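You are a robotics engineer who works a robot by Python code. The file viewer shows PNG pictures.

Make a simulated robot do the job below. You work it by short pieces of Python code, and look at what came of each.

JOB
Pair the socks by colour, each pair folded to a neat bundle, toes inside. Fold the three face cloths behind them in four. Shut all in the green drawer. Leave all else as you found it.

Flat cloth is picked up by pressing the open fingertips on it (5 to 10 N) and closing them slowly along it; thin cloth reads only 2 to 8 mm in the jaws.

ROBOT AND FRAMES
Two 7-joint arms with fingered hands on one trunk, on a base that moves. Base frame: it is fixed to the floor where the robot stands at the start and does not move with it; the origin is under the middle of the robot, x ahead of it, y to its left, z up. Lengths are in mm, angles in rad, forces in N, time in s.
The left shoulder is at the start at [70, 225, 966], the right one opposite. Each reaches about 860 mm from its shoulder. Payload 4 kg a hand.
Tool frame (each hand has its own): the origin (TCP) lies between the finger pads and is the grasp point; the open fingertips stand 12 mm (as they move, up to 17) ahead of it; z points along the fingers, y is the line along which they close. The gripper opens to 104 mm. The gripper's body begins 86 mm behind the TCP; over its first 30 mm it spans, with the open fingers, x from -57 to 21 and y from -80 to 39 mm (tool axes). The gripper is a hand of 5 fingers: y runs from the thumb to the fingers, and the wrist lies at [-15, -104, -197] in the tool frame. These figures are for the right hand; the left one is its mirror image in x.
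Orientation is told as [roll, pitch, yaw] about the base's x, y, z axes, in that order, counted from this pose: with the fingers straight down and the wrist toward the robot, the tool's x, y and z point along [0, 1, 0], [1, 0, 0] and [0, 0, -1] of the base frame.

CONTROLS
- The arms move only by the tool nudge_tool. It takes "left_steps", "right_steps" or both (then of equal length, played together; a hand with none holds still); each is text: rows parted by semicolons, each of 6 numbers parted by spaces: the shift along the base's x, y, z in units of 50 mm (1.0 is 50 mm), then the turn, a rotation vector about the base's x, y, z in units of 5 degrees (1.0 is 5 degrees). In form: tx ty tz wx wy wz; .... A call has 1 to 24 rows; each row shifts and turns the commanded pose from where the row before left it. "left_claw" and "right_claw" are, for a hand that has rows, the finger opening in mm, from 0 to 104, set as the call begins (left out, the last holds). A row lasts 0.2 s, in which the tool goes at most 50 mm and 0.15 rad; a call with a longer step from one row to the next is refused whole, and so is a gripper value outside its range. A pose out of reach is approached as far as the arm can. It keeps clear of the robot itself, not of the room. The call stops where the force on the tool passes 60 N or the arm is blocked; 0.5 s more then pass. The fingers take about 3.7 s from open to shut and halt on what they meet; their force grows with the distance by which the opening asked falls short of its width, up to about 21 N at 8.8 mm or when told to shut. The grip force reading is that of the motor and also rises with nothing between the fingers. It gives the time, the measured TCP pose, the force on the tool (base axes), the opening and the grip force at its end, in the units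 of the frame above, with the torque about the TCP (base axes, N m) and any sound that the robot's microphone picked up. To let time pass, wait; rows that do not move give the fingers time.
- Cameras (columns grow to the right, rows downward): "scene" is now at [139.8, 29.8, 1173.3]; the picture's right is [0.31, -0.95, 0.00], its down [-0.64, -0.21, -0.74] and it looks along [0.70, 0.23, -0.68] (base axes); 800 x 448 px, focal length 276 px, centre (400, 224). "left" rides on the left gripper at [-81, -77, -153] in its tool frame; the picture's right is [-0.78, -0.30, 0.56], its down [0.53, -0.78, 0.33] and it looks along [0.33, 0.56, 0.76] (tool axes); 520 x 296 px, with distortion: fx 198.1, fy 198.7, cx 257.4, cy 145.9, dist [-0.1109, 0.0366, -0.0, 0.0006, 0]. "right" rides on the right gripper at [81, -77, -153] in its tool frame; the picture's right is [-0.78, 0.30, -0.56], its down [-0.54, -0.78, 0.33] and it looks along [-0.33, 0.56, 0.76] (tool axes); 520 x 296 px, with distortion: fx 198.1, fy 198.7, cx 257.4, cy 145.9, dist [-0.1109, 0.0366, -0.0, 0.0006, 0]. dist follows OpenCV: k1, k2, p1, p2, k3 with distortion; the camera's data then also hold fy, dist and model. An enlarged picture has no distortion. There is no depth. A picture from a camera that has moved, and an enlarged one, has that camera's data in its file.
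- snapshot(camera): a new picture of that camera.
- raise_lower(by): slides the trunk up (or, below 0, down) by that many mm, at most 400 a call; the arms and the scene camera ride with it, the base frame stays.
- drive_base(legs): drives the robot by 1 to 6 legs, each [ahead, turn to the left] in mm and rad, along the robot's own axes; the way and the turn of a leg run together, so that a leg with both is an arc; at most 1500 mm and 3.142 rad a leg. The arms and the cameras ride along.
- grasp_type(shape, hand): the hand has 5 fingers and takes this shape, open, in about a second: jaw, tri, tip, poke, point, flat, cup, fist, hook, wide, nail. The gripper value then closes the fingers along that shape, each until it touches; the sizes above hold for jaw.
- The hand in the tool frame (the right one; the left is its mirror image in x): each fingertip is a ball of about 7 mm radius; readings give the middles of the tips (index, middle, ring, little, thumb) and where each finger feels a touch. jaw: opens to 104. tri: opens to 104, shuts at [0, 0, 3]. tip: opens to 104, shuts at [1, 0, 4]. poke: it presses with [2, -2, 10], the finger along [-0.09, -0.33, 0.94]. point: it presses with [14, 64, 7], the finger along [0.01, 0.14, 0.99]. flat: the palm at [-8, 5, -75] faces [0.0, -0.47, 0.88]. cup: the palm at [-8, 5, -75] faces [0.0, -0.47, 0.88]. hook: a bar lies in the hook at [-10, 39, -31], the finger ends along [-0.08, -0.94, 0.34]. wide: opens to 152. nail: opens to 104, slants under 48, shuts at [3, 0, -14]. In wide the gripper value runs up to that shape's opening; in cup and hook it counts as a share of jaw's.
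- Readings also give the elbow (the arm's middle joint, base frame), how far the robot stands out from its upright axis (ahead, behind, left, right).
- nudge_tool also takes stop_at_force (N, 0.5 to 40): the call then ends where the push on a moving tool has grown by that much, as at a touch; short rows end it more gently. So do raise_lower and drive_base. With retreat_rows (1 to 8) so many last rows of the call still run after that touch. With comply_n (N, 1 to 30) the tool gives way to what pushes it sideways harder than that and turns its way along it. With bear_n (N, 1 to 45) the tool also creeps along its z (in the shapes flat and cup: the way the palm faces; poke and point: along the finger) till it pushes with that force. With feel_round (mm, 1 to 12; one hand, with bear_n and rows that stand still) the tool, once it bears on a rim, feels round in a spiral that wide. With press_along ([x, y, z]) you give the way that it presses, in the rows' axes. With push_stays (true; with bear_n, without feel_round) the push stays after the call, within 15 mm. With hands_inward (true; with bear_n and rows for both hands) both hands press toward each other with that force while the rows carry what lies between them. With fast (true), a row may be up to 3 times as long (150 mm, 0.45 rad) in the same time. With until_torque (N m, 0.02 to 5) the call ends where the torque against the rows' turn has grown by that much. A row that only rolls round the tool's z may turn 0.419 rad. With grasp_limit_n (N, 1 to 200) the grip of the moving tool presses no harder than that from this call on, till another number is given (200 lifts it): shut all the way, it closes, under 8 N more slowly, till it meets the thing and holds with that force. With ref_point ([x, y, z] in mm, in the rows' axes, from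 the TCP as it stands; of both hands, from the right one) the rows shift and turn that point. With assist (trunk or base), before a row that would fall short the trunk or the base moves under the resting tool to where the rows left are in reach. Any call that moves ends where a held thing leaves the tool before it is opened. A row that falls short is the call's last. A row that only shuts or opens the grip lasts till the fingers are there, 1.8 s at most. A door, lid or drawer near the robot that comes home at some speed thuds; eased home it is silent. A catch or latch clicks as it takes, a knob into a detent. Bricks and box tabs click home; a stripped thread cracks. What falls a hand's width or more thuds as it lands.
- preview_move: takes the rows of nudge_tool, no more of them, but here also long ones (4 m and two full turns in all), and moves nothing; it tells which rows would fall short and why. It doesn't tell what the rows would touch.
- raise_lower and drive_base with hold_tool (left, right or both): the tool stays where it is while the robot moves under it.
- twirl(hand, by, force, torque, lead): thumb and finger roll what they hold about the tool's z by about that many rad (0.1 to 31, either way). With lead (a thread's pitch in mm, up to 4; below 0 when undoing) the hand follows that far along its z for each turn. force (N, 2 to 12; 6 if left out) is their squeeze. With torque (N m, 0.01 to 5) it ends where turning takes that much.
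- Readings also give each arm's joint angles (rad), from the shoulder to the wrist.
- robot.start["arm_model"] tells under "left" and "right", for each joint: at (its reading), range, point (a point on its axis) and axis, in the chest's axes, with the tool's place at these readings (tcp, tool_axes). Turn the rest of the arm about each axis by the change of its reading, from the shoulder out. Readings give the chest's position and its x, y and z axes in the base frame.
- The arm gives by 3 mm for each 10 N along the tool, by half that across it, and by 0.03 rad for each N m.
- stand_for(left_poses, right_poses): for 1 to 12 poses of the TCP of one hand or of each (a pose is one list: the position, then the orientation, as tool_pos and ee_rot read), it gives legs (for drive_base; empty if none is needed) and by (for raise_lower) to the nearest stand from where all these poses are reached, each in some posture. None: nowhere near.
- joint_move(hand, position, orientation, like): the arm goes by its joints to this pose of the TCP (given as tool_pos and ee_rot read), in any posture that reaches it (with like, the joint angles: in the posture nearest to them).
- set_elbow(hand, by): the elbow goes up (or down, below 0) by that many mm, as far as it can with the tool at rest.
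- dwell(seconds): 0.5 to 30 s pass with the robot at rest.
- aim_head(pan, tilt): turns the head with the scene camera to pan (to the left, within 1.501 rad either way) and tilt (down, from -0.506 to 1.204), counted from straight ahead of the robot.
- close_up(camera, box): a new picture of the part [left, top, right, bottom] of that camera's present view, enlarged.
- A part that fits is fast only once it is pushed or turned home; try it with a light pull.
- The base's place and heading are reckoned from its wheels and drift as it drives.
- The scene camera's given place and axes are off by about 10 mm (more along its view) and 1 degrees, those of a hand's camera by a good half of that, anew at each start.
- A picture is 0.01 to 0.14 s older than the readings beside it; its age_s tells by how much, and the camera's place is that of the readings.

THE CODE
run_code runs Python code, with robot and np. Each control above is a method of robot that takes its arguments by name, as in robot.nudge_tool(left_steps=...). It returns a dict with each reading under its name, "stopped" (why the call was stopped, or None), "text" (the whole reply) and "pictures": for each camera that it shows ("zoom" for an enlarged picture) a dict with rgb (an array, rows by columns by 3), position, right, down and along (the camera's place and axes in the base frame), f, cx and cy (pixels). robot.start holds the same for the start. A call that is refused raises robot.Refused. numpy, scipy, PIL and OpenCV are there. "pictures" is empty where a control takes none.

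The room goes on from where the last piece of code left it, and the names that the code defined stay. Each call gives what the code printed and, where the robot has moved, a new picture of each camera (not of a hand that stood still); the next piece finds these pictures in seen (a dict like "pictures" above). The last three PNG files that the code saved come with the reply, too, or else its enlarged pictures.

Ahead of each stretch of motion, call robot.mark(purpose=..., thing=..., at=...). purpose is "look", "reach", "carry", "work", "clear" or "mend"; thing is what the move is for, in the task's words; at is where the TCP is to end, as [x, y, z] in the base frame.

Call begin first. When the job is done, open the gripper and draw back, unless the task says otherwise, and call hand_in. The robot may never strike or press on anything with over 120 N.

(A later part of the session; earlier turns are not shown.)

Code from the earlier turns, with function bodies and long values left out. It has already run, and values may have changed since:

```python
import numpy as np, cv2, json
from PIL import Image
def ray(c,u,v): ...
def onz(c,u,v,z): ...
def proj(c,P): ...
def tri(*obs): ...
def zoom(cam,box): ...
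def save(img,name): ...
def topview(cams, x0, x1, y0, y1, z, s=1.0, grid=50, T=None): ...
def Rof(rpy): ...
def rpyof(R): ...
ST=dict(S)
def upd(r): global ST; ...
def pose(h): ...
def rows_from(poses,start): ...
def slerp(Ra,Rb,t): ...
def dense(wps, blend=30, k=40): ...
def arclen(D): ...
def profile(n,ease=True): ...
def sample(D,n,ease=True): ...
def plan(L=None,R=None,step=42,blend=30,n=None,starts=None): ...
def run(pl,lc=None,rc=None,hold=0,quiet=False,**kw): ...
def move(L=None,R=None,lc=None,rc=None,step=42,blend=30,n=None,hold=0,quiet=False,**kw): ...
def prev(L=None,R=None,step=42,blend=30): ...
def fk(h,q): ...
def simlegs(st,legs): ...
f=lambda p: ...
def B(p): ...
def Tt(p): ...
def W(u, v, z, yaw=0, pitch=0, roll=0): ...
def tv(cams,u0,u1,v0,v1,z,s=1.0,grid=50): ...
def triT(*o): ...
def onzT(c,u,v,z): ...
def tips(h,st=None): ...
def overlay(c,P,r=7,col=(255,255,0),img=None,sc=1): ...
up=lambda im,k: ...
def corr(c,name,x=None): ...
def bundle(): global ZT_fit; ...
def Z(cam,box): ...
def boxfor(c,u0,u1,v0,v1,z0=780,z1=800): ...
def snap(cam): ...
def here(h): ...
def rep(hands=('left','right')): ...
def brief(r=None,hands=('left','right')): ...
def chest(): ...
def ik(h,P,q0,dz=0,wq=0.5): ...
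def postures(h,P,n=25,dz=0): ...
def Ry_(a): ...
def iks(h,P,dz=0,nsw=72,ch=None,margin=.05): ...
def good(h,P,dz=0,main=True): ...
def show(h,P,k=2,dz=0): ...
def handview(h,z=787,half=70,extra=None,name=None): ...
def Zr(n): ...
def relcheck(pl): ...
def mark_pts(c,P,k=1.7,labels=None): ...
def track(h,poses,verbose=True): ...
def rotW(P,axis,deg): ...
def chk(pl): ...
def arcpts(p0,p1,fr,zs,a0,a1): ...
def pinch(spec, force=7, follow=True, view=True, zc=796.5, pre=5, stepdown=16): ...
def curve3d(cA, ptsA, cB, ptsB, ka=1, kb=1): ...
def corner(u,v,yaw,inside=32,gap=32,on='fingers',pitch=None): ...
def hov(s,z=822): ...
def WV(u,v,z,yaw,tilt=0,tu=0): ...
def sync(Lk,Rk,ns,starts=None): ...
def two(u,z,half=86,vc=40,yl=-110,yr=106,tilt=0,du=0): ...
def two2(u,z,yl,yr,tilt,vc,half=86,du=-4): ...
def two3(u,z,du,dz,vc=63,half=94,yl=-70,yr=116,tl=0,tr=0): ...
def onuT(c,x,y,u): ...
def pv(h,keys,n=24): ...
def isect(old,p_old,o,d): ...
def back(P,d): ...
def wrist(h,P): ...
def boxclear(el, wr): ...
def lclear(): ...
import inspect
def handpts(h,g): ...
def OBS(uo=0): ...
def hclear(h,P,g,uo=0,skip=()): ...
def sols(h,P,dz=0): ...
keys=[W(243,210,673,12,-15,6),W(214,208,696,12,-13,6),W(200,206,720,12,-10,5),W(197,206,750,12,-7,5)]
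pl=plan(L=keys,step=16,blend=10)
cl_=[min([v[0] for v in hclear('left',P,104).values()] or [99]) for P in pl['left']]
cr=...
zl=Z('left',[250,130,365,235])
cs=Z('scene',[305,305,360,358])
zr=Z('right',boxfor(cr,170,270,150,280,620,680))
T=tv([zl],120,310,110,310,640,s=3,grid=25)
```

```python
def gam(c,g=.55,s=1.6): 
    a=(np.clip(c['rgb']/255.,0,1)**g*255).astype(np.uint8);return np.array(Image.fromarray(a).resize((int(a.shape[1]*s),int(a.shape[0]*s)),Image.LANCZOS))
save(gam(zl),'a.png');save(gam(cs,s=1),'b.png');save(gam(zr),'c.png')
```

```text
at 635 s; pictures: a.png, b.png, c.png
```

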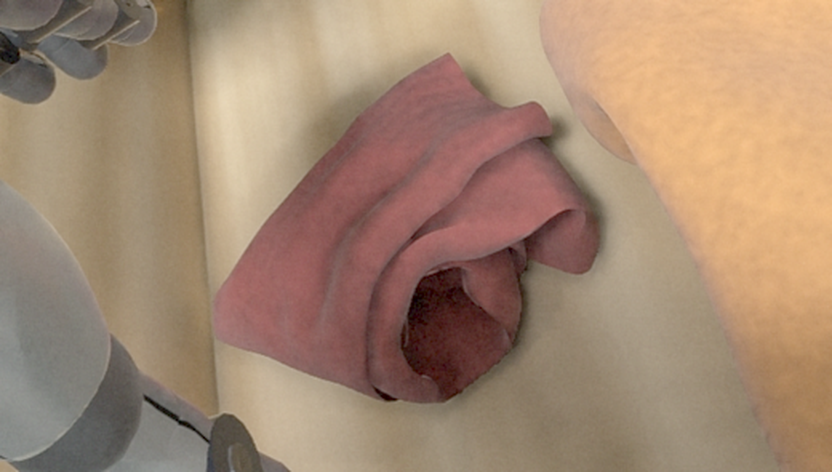

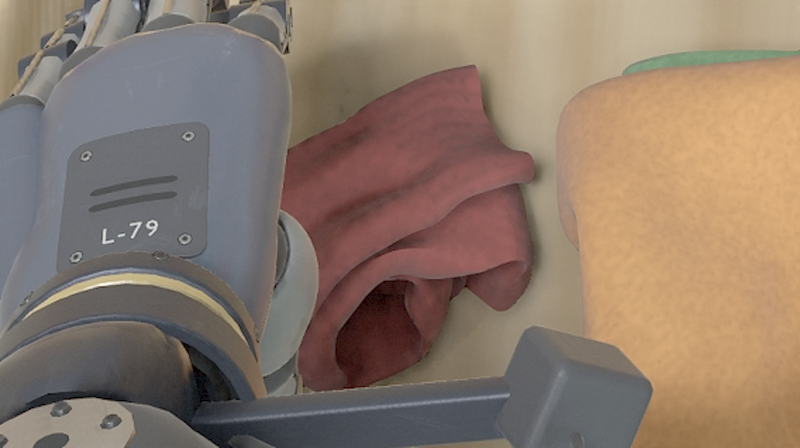

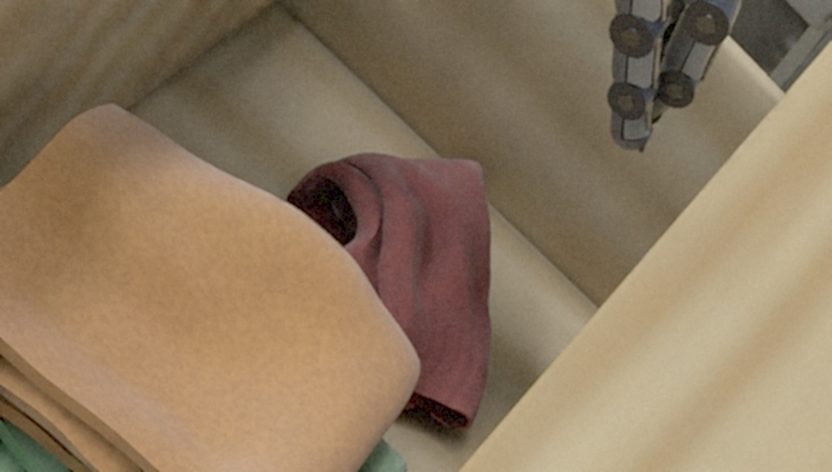

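```python
k=1.6
print('lower lip',triT((zl,435/k,400/k),(cs,335,388)))
print('upper lip',triT((zl,432/k,268/k),(cs,388,278)))
print('upper lip2',triT((zl,405/k,300/k),(cs,355,300),(zr,350/k,190/k)))
print('left tip',triT((zl,217/k,318/k),(zr,482/k,166/k)))
print('far cuff corner',triT((zl,450/k,55/k),(cs,476,66),(zr,472/k,422/k)))
print('cuff near',triT((zl,550/k,125/k),(cs,533,172)))
print('cuff2 near',triT((zl,582/k,272/k),(cs,505,309)))
print('cuff2 top',triT((zl,582/k,208/k),(cs,525,260)))
print('inner right lip',triT((zl,516/k,340/k),(cs,430,352)))
print('left lip', triT((zl,385/k,398/k),(zr,335/k,160/k)))
```

```text
lower lip (array([172.6, 207.3, 630.4]), [0.6, 0.6])
upper lip (array([200.3, 186.9, 660.7]), [1.5, 1.5])
upper lip2 (array([192.7, 196.4, 658.5]), [2.9, 1.4, 3.5])
left tip (array([212.8, 278.1, 642.7]), [0.3, 0.3])
far cuff corner (array([276.5, 171.6, 637.6]), [2.1, 1.3, 1.3])
cuff near (array([234.6, 145.3, 652.2]), [0.2, 0.2])
cuff2 near (array([191.4, 149.5, 653.4]), [0.7, 0.7])
cuff2 top (array([203.4, 142.1, 665.2]), [1.0, 1.0])
inner right lip (array([181.5, 175.3, 639.9]), [0.8, 0.8])
left lip (array([174.8, 218.2, 642.1]), [0.6, 0.6])
at 635 s; pictures: none, as the robot has not moved
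```

```python
robot.mark(purpose='mend',thing='red sock bundle',at=list(B([260,216,647])))
keys=[W(205,213,715,12,-8,5),W(216,218,680,12,-10,5),W(217,219,646,12,-10,5)]
pl=plan(L=keys,step=15,blend=10)
cl_=[hclear('left',P,104) for P in pl['left']];print([min([v[0] for v in a.values()] or [99]) for a in cl_],cl_[-1])
if chk(pl):
    r=run(pl,stop_at_force=7)
    print(lclear(),Tt(tips('left')).round())
    zl=Z('left',[170,110,400,296]);zr=Z('right',boxfor(cr,150,300,130,300,620,720))
    save(gam(zl),'a.png');save(gam(zr),'c.png')
```

```text
[18, 15, 13, 11, 16, 15, 15, 10, 5] {'panel': (5, 'wrist'), 'lwall': (14, 'fing'), 'floor': (6, 'thumb')}
left 9 max step 13.9 0.013
reach ok
t 639.8 stopped None {}
left uvz/yaw,pitch,roll [216.7 219.  645.8  11.6  -9.8   5.1] F [-1.2 -0.3  0.4] gap 97.8 grip 0.1 elb [-24. 422. 998.] q [0.051, 0.695, -1.236, 1.667, -0.623, -1.14, 1.799]
16 [[274. 225. 652.]
 [272. 242. 653.]
 [269. 257. 659.]
 [261. 270. 678.]
 [158. 208. 635.]]
at 640 s; pictures: scene, left, a.png, c.png
```

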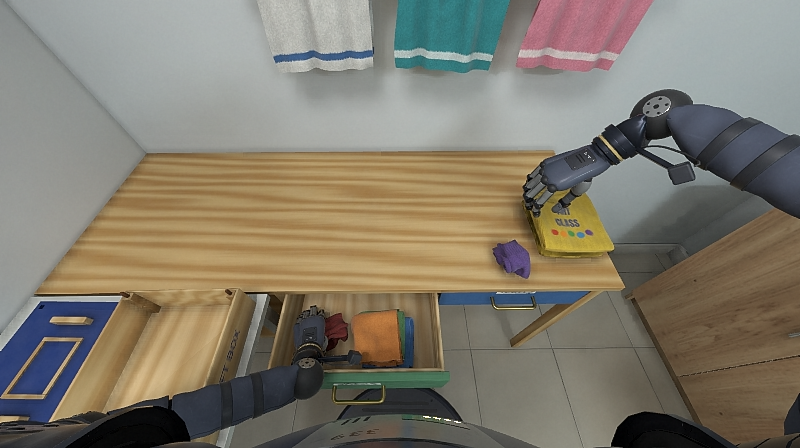

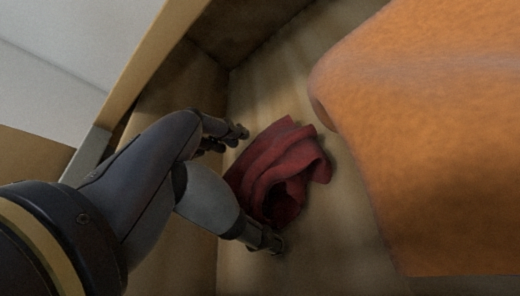

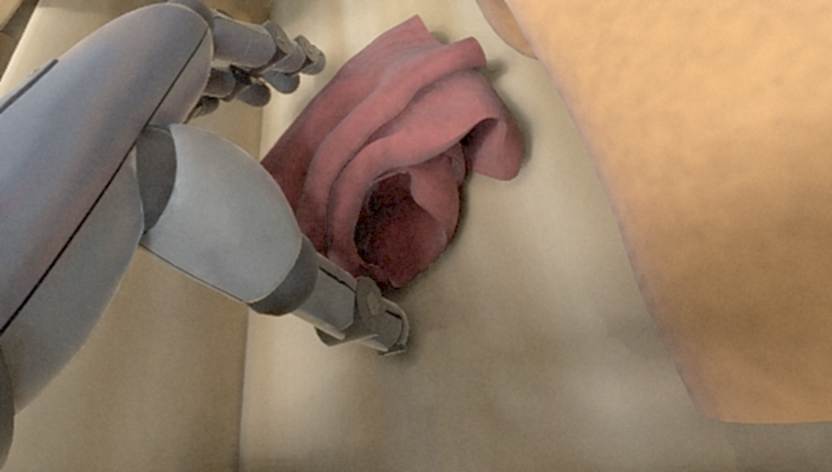

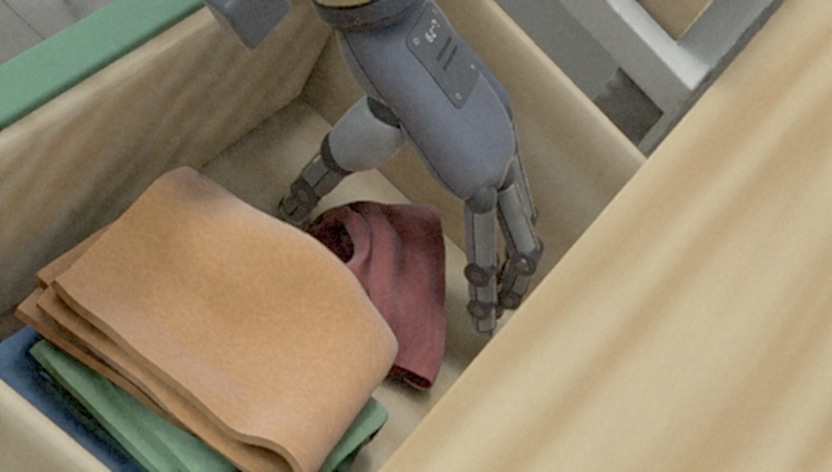

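```python
r=move(L=[W(260,217,647,12,-13,5)],lc=80,n=10,stop_at_force=8)
print(lclear(),Tt(tips('left')).round())
zl=Z('left',[170,90,400,276]);zr=Z('right',boxfor(cr,180,310,130,300,620,720))
save(gam(zl),'a.png');save(gam(zr),'c.png')
```

```text
t 645.0 stopped None {'left_touch': [None, None, None, None, [-3.6, -53.6, 11.4]]}
left uvz/yaw,pitch,roll [259.7 217.3 647.   12.  -12.9   4.8] F [-2.3 -0.9  0.7] gap 78.3 grip 0.0 elb [ -6. 410. 992.] q [0.115, 0.653, -1.225, 1.588, -0.63, -1.11, 1.806]
16 [[307. 221. 654.]
 [303. 238. 654.]
 [299. 253. 659.]
 [292. 266. 675.]
 [215. 208. 634.]]
at 645 s; pictures: scene, left, a.png, c.png
```

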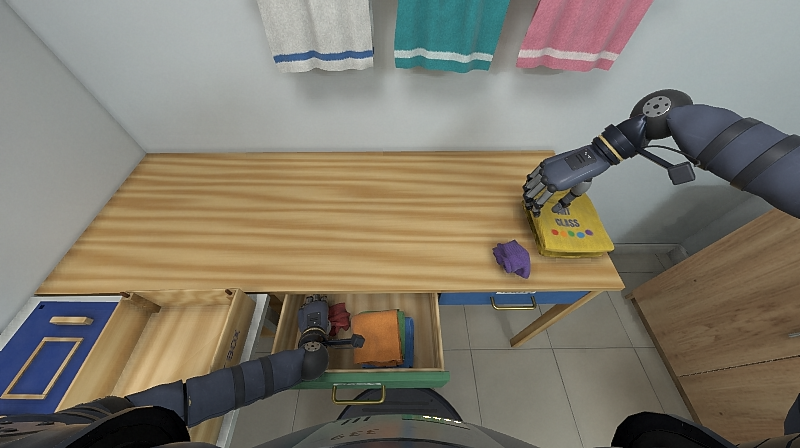

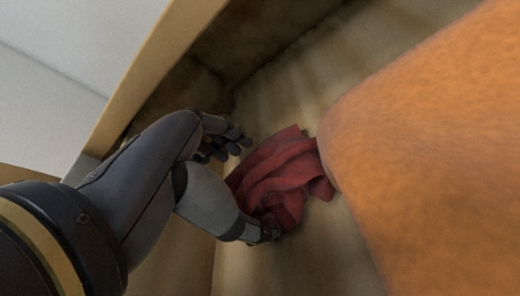

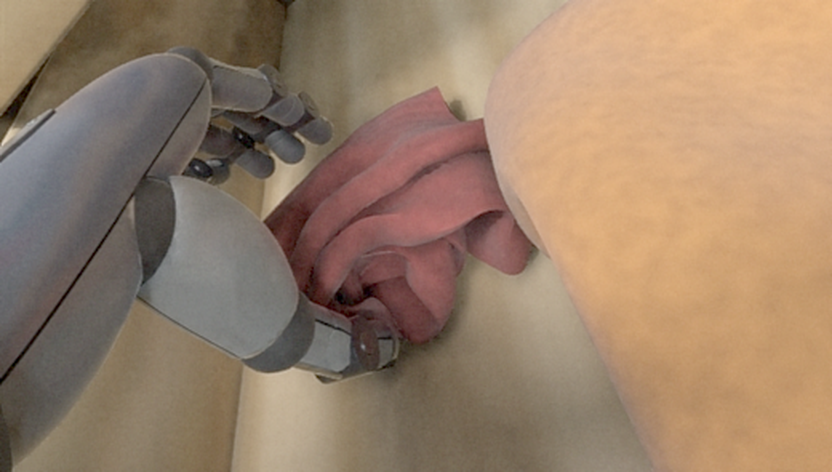

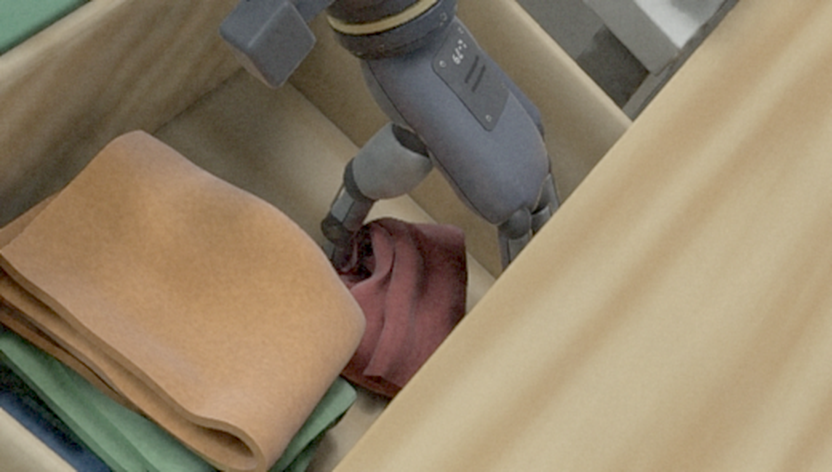

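```python
robot.mark(purpose='clear',thing='red sock bundle',at=list(B([200,208,770])))
keys=[W(250,216,654,12,-13,5),W(238,214,675,12,-14,6),W(214,211,698,12,-12,6),W(203,208,725,12,-9,5),W(200,208,770,12,-6,4)]
pl=plan(L=keys,step=16,blend=8)
cl_=[min([v[0] for v in hclear('left',P,88).values()] or [99]) for P in pl['left']];print(cl_)
if chk(pl) and min(cl_)>3:
    r=run(pl,lc=88)
    print(lclear())
    c=snap('scene');cr=snap('right')
    cs=Z('scene',boxfor(c,150,320,110,310,620,700));zr=Z('right',boxfor(cr,180,310,130,300,620,720));zl=Z('left',[250,115,365,220])
    save(gam(zl),'a.png');save(gam(cs,s=1),'b.png');save(tv([zl],120,330,110,310,640,s=3,grid=25),'c.png')
```

```text
[7, 18, 16, 17, 18, 18, 21, 23, 25, 26, 27]
left 11 max step 14.7 0.027
reach ok
t 647.5 stopped None {}
left uvz/yaw,pitch,roll [199.7 208.  769.5  12.2  -6.2   3.9] F [-0.5  0.9 -1.4] gap 86.1 grip 0.1 elb [ -25.  465. 1037.] q [0.047, 0.869, -1.18, 2.168, -0.422, -1.398, 1.592]
82
at 648 s; pictures: scene, left, a.png, b.png, c.png
```

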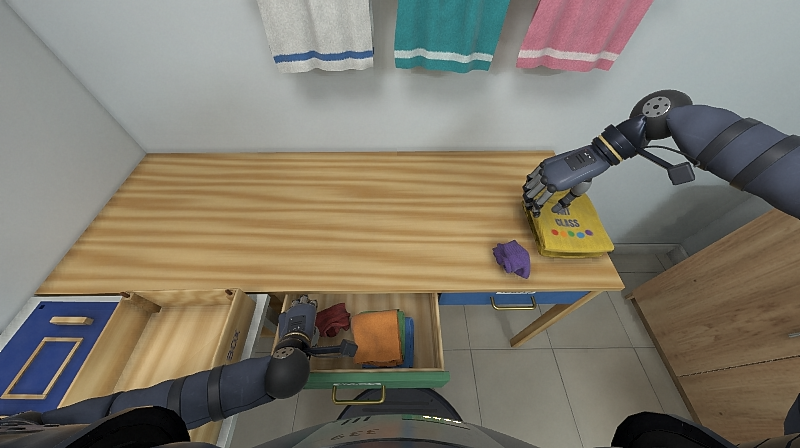

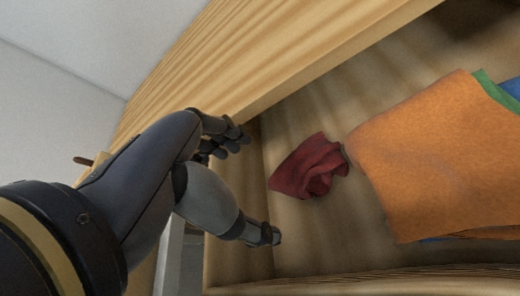

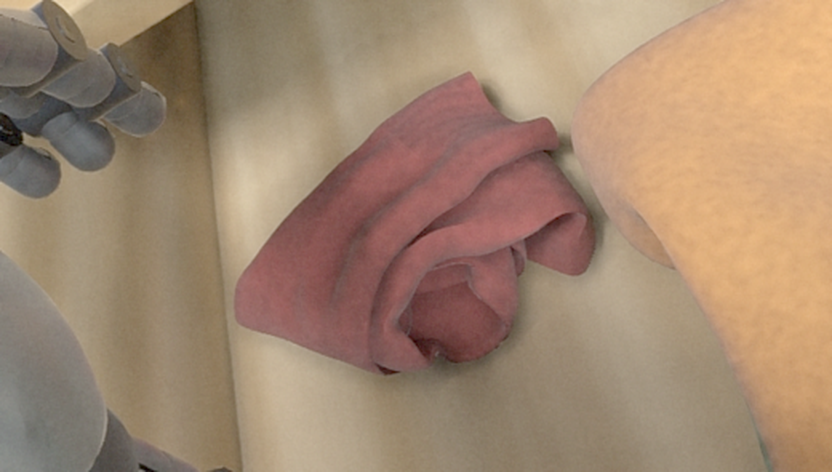

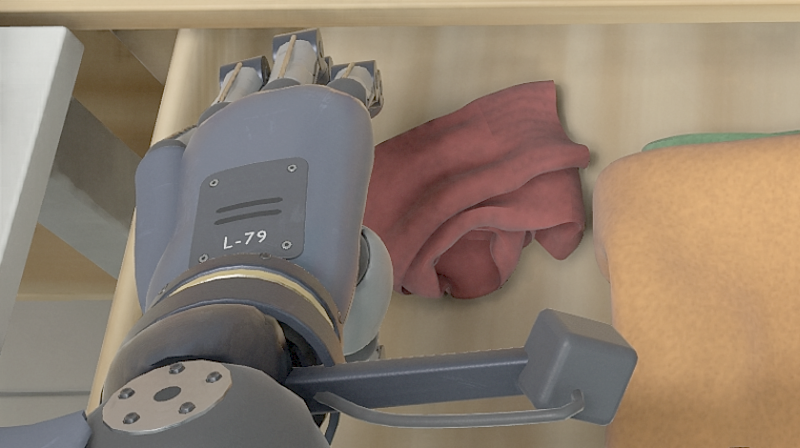

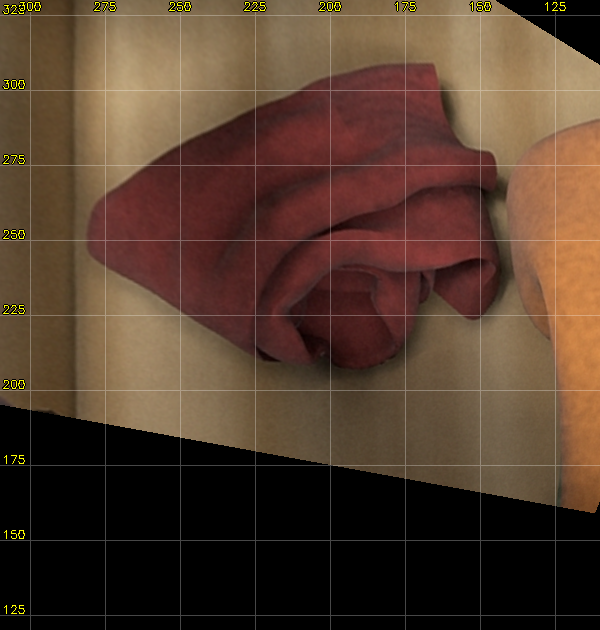

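```python
robot.mark(purpose='reach',thing='purple sock bundle',at=list(B([364,-307,796])))
pl=plan(L=[W(205,215,860,0,-3,2),W(345,345,950,-80,0)],R=[W(364,-307,930,90,0),W(364,-307,862,88,0)],step=30,blend=45)
print([min([v[0] for v in hclear('left',P,88).values()] or [99]) for P in pl['left']])
if chk(pl):
    r=run(pl,lc=88,rc=104)
    print(lclear(),Tt(tips('right')).round())
    c=snap('scene');cr=snap('right');cl=snap('left')
    cs=Z('scene',boxfor(c,300,450,-410,-230,780,870));zr=Z('right',boxfor(cr,305,440,-390,-240,780,860));zl=Z('left',boxfor(cl,110,310,-40,300,620,720))
```

```text
[27, 99, 99, 99, 99, 99, 99, 99, 99, 99, 99, 99, 34, 99, 99, 99, 99, 99, 99, 99]
left 20 max step 29.1 0.088
right 20 max step 7.9 0.013
reach ok
t 652.0 stopped None {}
left uvz/yaw,pitch,roll [345.5 345.6 950.7 -79.9   0.   -0.1] F [-1.8 -1.2  0.5] gap 86.1 grip 0.0 elb [  46.  534. 1191.] q [0.777, 1.267, -0.944, 1.649, 1.951, -1.169, -1.222]
right uvz/yaw,pitch,roll [ 363.6 -306.8  861.6   88.1    0.     0.2] F [-1.2 -1.6  0.7] gap 98.4 grip 0.1 elb [ 107. -503. 1186.] q [1.126, 1.051, -1.567, 1.428, 2.112, -0.991, -1.489]
229 [[ 359. -249.  858.]
 [ 376. -249.  858.]
 [ 392. -248.  861.]
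 [ 408. -251.  881.]
 [ 361. -365.  860.]]
at 652 s; pictures: scene, right, left, 1209_zoom.png, 1210_zoom.png, 1211_zoom.png
```

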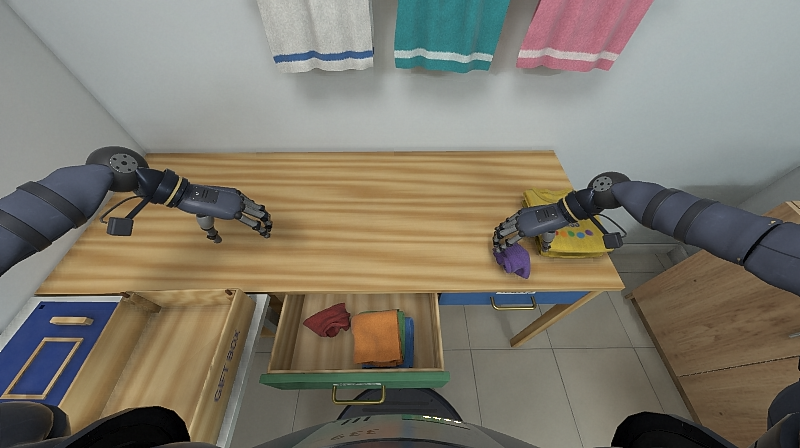

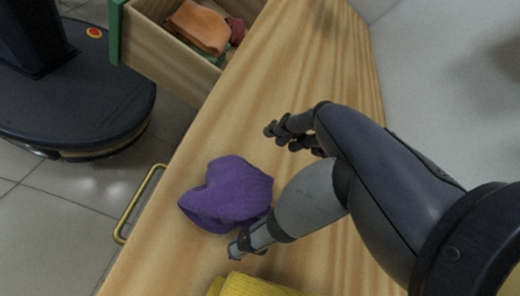

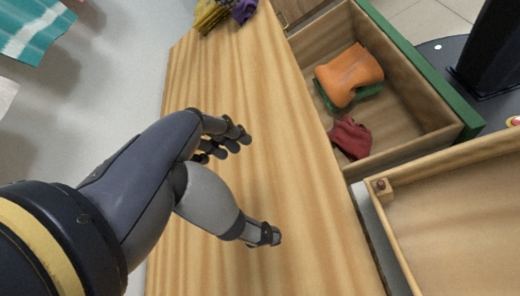

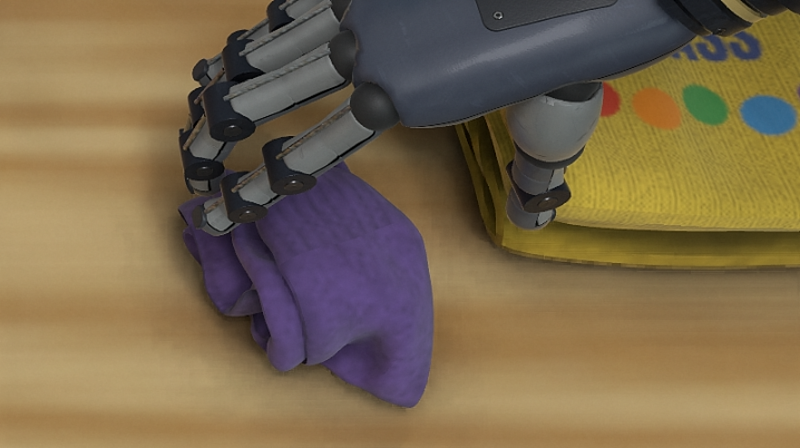

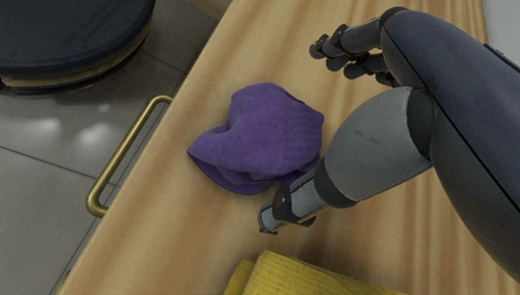

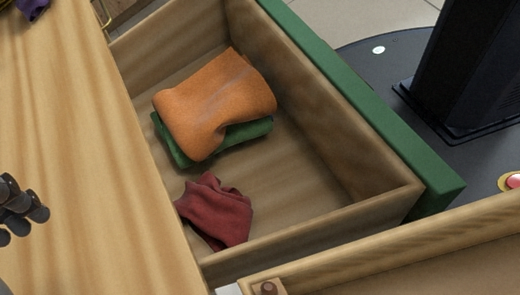

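```python
r=move(R=[W(365,-308,795,88,-1.5)],step=14,stop_at_force=7)
r=robot.nudge_tool(right_steps=Zr(12),right_claw=50,grasp_limit_n=3);upd(r);brief(r,['right'])
print(Tt(tips('right')).round())
cs=Z('scene',boxfor(c,300,450,-390,-230,780,870));zr=Z('right',[170,110,350,275]);zl=Z('left',boxfor(cl,300,440,-370,-240,780,860))
```

```text
t 655.1 stopped None {}
right uvz/yaw,pitch,roll [ 365.6 -308.8  794.7   88.1   -1.6   -0.2] F [-1.  -1.1  0.4] gap 98.4 grip 0.1 elb [ 118. -484. 1151.] q [0.998, 0.951, -1.559, 1.237, 2.194, -0.942, -1.679]
t 658.5 stopped None {}
right uvz/yaw,pitch,roll [ 365.7 -308.6  795.    88.1   -1.6   -0.3] F [-0.9 -1.1  0.4] gap 43.1 grip 1.0 elb [ 118. -484. 1151.] q [0.998, 0.951, -1.559, 1.239, 2.194, -0.941, -1.677]
[[ 361. -279.  791.]
 [ 378. -281.  792.]
 [ 394. -287.  795.]
 [ 408. -285.  808.]
 [ 363. -338.  791.]]
at 659 s; pictures: scene, right, 1215_zoom.png, 1216_zoom.png, 1217_zoom.png
```

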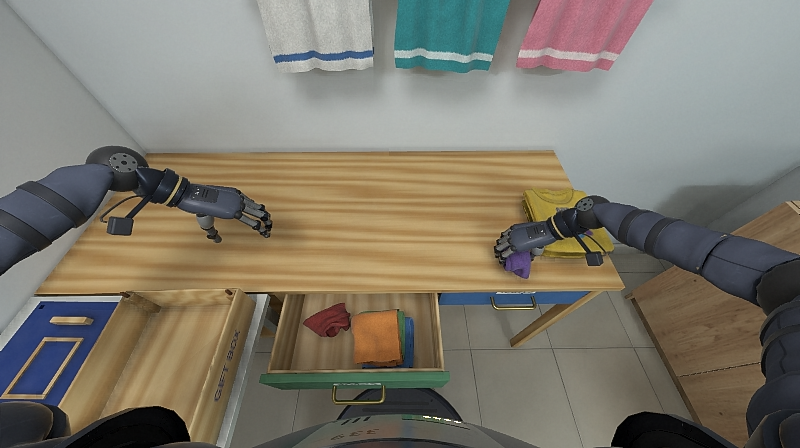

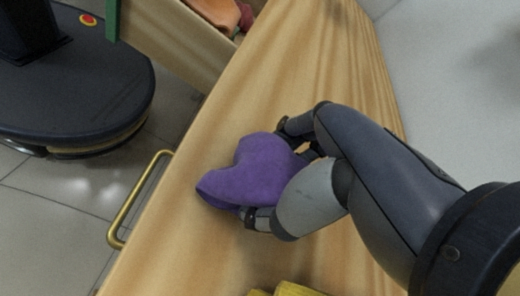

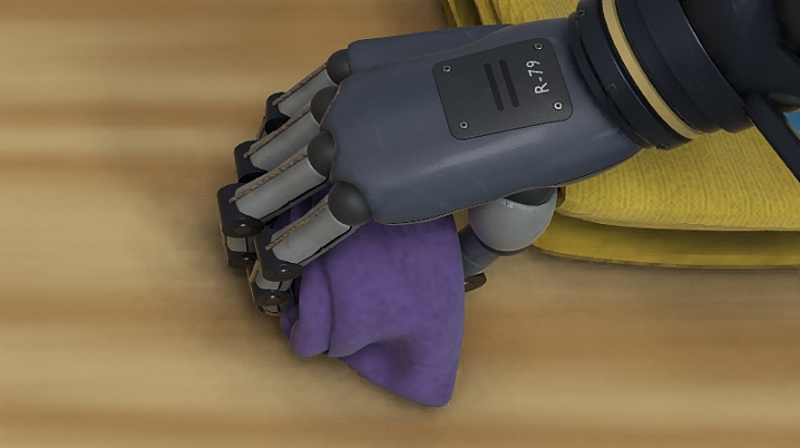

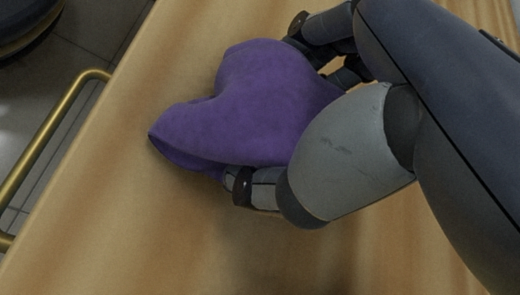

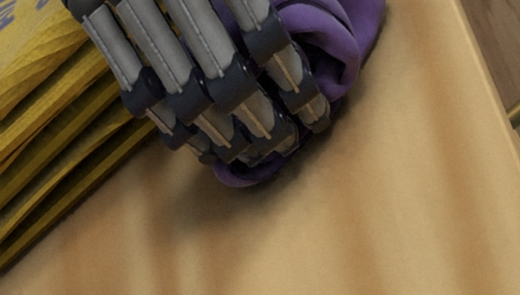

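```python
robot.mark(purpose='carry',thing='purple sock bundle',at=list(B([160,220,642])))
r=move(R=[W(363,-304,850,88,-1)],step=12,grasp_limit_n=1.5)
cs=Z('scene',boxfor(c,290,450,-390,-230,780,900));zr=Z('right',[170,110,350,275]);zl=Z('left',boxfor(cl,300,440,-370,-240,780,900))
```

```text
t 660.2 stopped None {}
right uvz/yaw,pitch,roll [ 362.6 -303.8  850.4   87.6   -1.     0.2] F [ 0.2 -1.2 -0.5] gap 43.1 grip 0.6 elb [ 107. -501. 1178.] q [1.086, 1.04, -1.546, 1.408, 2.124, -0.976, -1.513]
at 660 s; pictures: scene, right, 1220_zoom.png, 1221_zoom.png, 1222_zoom.png
```

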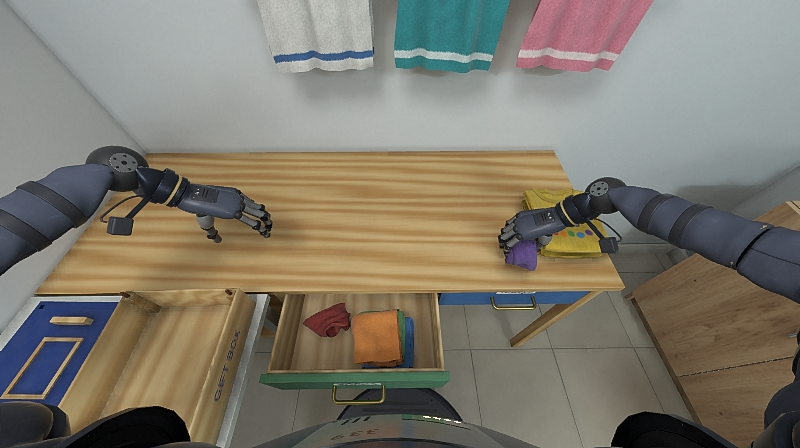

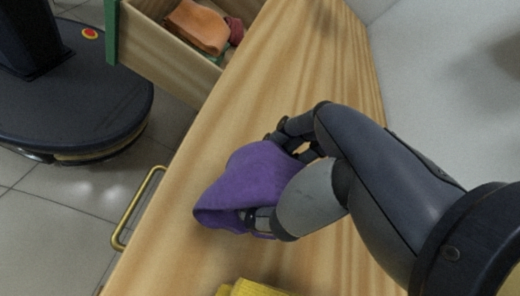

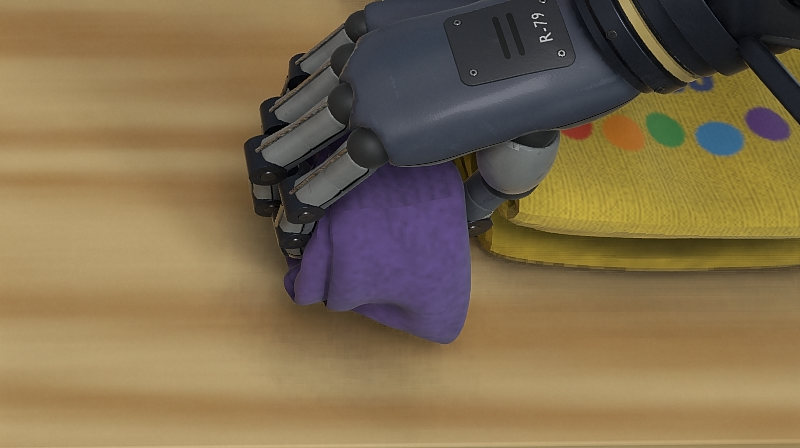

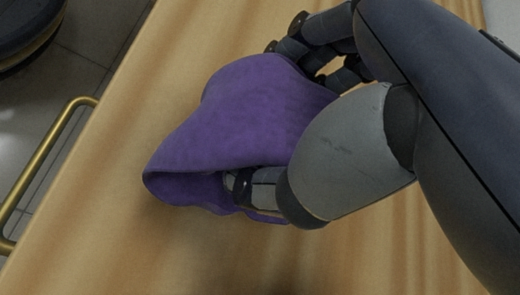

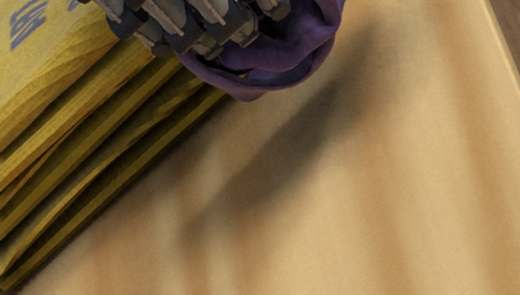

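```python
keys=[W(345,-70,856,88,-1),W(215,150,850,88,0),W(168,217,830,88,0),W(167,219,735,88,0)]
rest=[W(166,220,642,88,0)]
print(pv('right',keys+rest),hclear('right',rest[0],45),hclear('right',W(166,218,655,88,0),95))
pl=plan(R=keys,step=27,blend=45)
if chk(pl):
    r=run(pl)
    c=snap('scene');cr=snap('right');cl=snap('left')
    cs=Z('scene',boxfor(c,100,320,100,310,620,780));zr=Z('right',[140,90,380,290]);zl=Z('left',boxfor(cl,110,310,100,300,620,780))
```

```text
ok {'panel': (31, 'cam'), 'lwall': (32, 'fing'), 'stack': (30, 'thumb'), 'floor': (7, 'thumb')} {'panel': (31, 'thumb'), 'lwall': (9, 'fing'), 'stack': (18, 'thumb'), 'floor': (23, 'thumb')}
right 26 max step 26.5 0.002
reach ok
t 664.8 stopped stopped in row 21 (right hand): the held thing left the tool; the commanded pose is now the measured one {}
right uvz/yaw,pitch,roll [190.6 186.2 838.3  88.1  -0.1  -0.1] F [ 0.4 -1.9  0.2] gap 49.0 grip 0.1 elb [ 234. -223. 1097.] q [1.061, 0.042, -1.801, 1.679, 0.86, -0.771, 0.276]
at 665 s; pictures: scene, right, 1230_zoom.png, 1231_zoom.png, 1232_zoom.png
```

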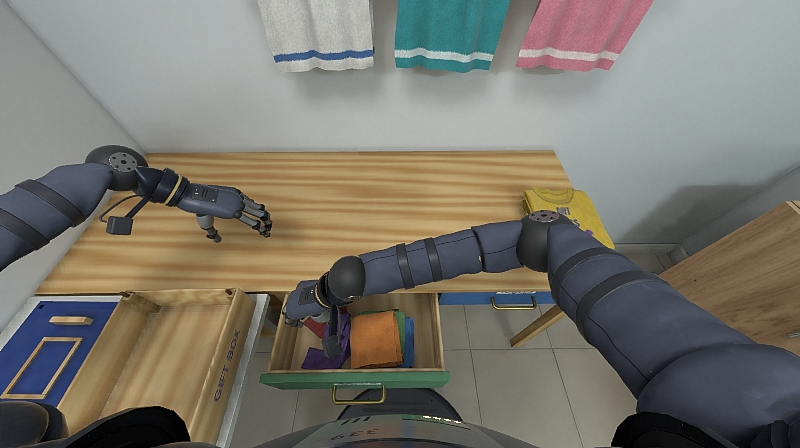

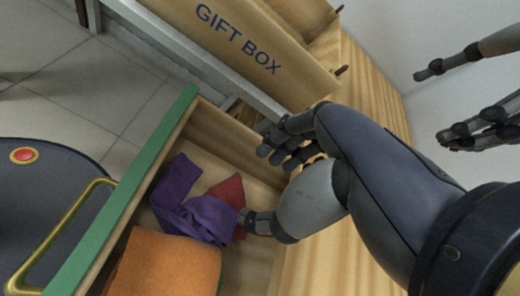

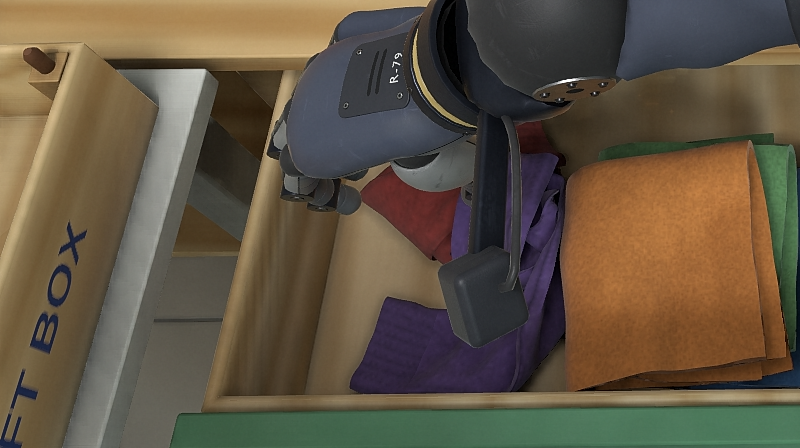

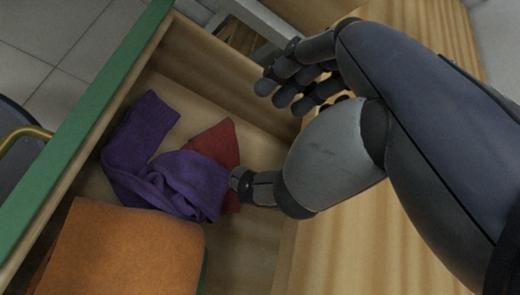

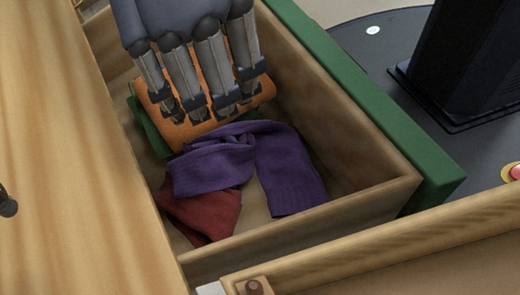

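```python
print(ST.get('text','')[:300])
zr=Z('right',[140,140,260,255]);zl=Z('left',boxfor(cl,115,290,125,290,620,690));cs=Z('scene',[295,305,365,378])
save(gam(zr),'a.png');save(gam(zl),'b.png');save(gam(cs,s=1),'c.png')
```

```text
t: 664.8
left_tool_pos: [628.8, 591.2, 950.3]
left_ee_rot: [0.0, 0.0, -1.251]
left_force: [-0.3, -1.0, 0.1]
left_ft_torque: [0.11, -0.06, -0.19]
left_finger_gap: 86.1
left_grip_force: 0.0
left_shape: jaw
left_fingertips: [[-4.9, 52.0, 4.1], [10.7, 50.9, 4.7], [26.9, 50.9, -0.4], [42.1, 47.5, -15.3],
at 665 s; pictures: a.png, b.png, c.png
```

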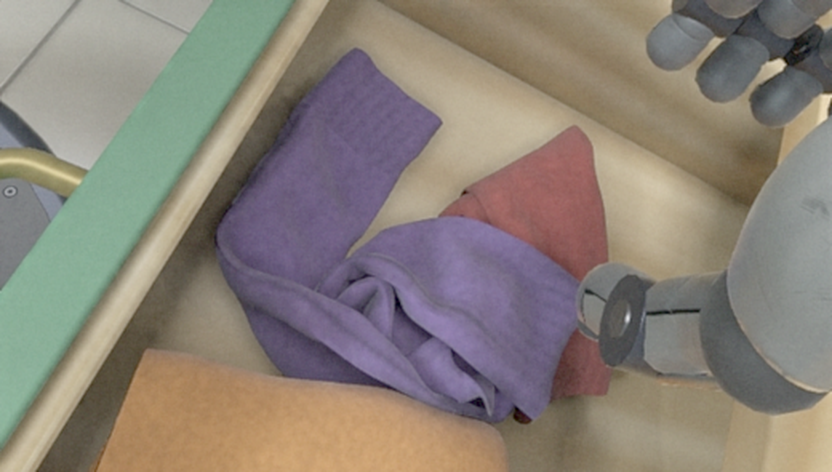

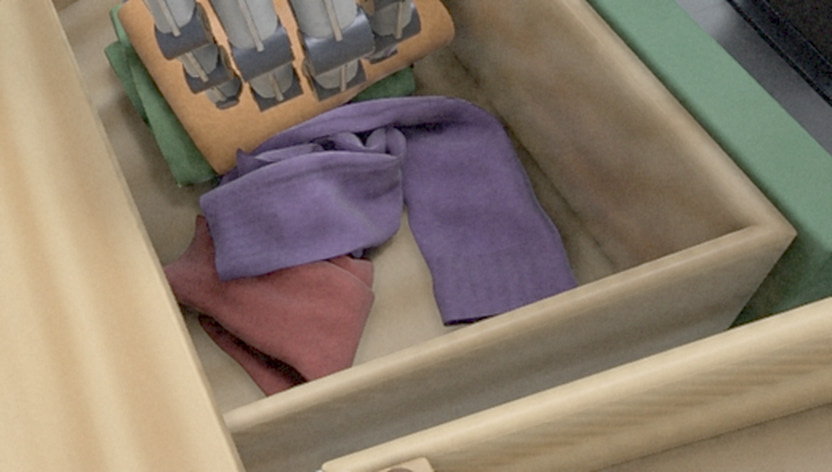

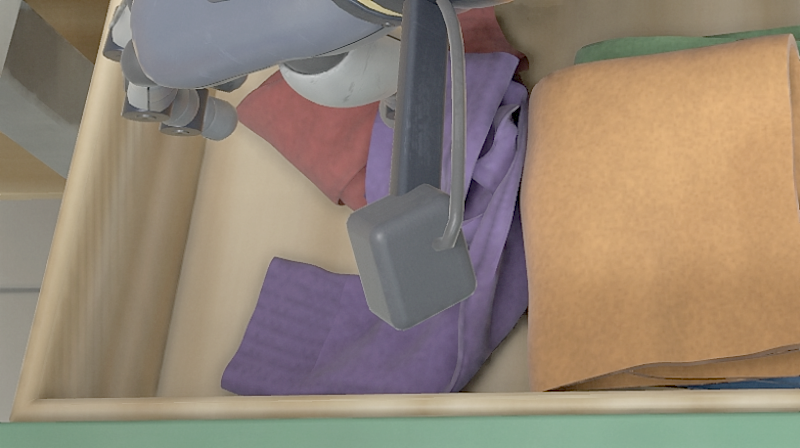

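```python
k=1.6
def t2(nm,*o): print(nm,*triT(*[(c_,x/(k if c_ is not cs else 1),y/(k if c_ is not cs else 1)) for c_,x,y in o]))
t2('B cuff right',(zr,535,418),(zl,200,200),(cs,518,57))
t2('B cuff left',(zr,590,285),(zl,221,277))
t2('B fold right top',(zr,360,258),(zl,400,160))
t2('B flap right edge mid',(zr,440,330),(zl,305,155))
t2('B flap left edge mid',(zr,470,218),(zl,330,257))
t2('B fold left',(zr,385,232),(zl,397,235))
t2('A cuff far',(zr,442,123),(zl,444,324),(cs,274,258))
t2('A cuff near',(zr,357,48),(cs,220,386))
t2('A bend',(zr,217,243),(zl,495,115))
t2('A band mid',(zr,340,325),(zl,370,102))
t2('tip',(zr,490,385),(zl,238,150),(cs,518,108))
t2('red left tip',(zr,578,127),(cs,236,110))
save(tv([zr],100,320,100,310,665,s=3,grid=25),'a.png');save(tv([zl],100,320,100,310,665,s=3,grid=25),'b.png')
```

```text
B cuff right [264.2 143.4 662.8] [0.7, 1.0, 1.7]
B cuff left [269.6 198.8 669.2] [2.2, 2.2]
B fold right top [170.5 172.7 664.6] [0.0, 0.0]
B flap right edge mid [207.7 156.8 681.3] [1.3, 1.3]
B flap left edge mid [214.  206.1 652.6] [5.5, 5.5]
B fold left [183.1 194.1 625.9] [0.1, 0.1]
A cuff far [184.3 251.3 627.7] [0.4, 1.4, 1.8]
A cuff near [133.9 273.2 606.5] [0.2, 0.2]
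A bend [122.5 161.2 647.3] [0.9, 0.9]
A band mid [171.3 145.9 684.8] [0.6, 0.6]
tip [233.5 140.7 686.3] [5.5, 3.7, 3.4]
red left tip [244.5 276.2 646. ] [0.7, 0.7]
at 665 s; pictures: a.png, b.png
```

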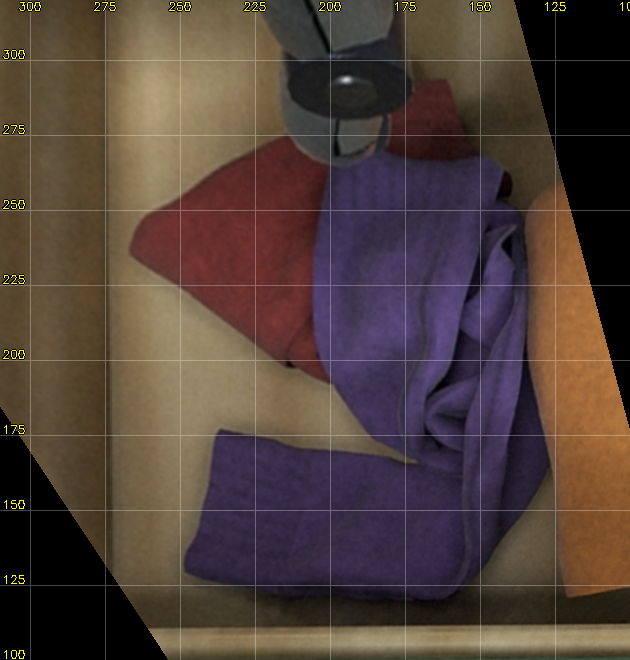

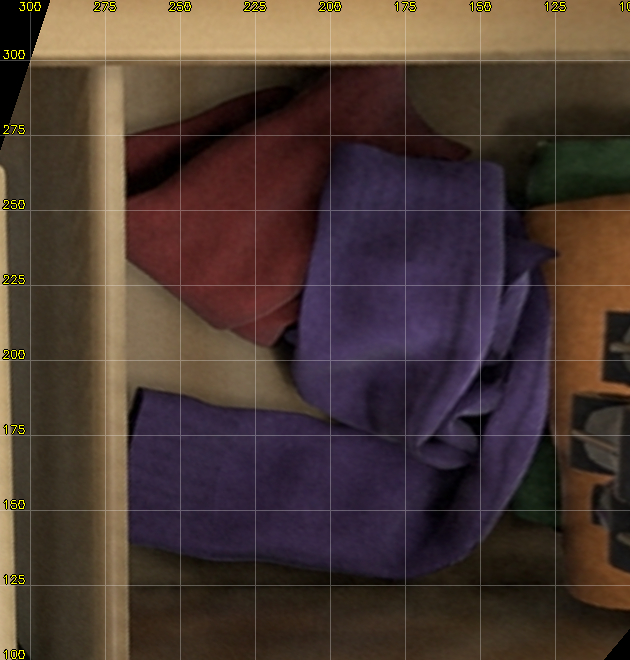

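```python
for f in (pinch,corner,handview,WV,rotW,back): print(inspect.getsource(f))
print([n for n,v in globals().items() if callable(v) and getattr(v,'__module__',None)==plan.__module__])
print(Tt(cr['position']).round(),Tt(tips('right')).round())
zr=Z('right',[170,195,250,255]);save(gam(zr),'a.png')
zl=Z('left',boxfor(cl,150,270,125,200,640,700));save(gam(zl),'b.png')
cs=Z('scene',[330,310,362,360]);save(gam(cs,s=1.2),'c.png')
```

```text
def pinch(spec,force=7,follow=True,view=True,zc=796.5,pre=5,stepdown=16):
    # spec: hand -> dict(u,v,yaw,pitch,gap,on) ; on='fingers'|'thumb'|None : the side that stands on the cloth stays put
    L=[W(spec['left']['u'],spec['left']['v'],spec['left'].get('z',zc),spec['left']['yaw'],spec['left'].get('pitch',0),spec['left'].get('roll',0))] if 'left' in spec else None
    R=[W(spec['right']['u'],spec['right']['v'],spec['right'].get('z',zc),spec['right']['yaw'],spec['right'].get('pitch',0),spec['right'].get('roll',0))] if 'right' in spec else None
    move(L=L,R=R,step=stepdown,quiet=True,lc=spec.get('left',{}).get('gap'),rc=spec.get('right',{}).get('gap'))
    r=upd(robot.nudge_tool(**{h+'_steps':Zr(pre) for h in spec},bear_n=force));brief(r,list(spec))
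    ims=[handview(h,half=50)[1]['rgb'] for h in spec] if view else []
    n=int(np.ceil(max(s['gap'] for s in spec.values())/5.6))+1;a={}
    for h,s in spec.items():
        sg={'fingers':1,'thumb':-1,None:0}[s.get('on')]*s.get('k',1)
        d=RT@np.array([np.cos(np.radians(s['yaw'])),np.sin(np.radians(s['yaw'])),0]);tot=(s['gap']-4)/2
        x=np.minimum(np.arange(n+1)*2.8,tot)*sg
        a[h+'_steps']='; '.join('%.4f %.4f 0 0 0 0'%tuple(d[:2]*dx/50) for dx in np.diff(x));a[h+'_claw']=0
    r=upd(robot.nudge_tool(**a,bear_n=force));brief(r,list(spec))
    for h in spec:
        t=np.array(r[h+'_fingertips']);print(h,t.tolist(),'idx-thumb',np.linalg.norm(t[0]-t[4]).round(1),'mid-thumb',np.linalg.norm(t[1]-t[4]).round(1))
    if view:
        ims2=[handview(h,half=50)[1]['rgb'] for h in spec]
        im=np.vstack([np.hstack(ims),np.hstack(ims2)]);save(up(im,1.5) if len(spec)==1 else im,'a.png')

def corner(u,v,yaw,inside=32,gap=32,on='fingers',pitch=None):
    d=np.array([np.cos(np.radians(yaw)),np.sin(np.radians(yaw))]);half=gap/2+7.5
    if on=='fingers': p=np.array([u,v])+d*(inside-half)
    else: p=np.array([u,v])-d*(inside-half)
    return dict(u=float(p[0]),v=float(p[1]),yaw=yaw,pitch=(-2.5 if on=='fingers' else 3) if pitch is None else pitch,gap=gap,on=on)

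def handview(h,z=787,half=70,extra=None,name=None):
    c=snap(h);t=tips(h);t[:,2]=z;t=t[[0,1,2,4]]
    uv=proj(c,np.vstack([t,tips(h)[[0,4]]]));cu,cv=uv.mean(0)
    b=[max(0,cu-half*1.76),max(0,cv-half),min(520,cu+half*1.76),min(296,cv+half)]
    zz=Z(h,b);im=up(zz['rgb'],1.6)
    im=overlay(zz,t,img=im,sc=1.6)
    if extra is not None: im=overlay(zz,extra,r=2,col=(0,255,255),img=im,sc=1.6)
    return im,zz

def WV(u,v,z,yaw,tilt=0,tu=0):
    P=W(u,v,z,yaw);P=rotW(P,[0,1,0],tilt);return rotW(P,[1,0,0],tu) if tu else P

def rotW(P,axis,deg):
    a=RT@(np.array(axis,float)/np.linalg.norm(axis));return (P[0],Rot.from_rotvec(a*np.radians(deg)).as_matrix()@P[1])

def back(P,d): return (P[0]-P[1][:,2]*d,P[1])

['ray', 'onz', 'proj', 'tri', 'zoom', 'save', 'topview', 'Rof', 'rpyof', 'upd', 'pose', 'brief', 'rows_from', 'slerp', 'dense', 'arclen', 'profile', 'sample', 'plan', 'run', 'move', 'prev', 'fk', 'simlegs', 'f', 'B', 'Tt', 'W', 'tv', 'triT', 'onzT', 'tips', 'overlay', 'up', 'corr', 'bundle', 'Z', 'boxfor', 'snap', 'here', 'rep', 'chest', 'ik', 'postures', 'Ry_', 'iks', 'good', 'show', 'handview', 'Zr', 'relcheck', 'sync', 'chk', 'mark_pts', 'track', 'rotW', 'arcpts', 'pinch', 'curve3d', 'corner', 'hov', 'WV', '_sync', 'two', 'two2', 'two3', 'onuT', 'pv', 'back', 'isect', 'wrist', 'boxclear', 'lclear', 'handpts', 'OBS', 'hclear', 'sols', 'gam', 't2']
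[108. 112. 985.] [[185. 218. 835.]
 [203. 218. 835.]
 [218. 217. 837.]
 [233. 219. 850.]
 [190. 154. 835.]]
at 665 s; pictures: a.png, b.png, c.png
```

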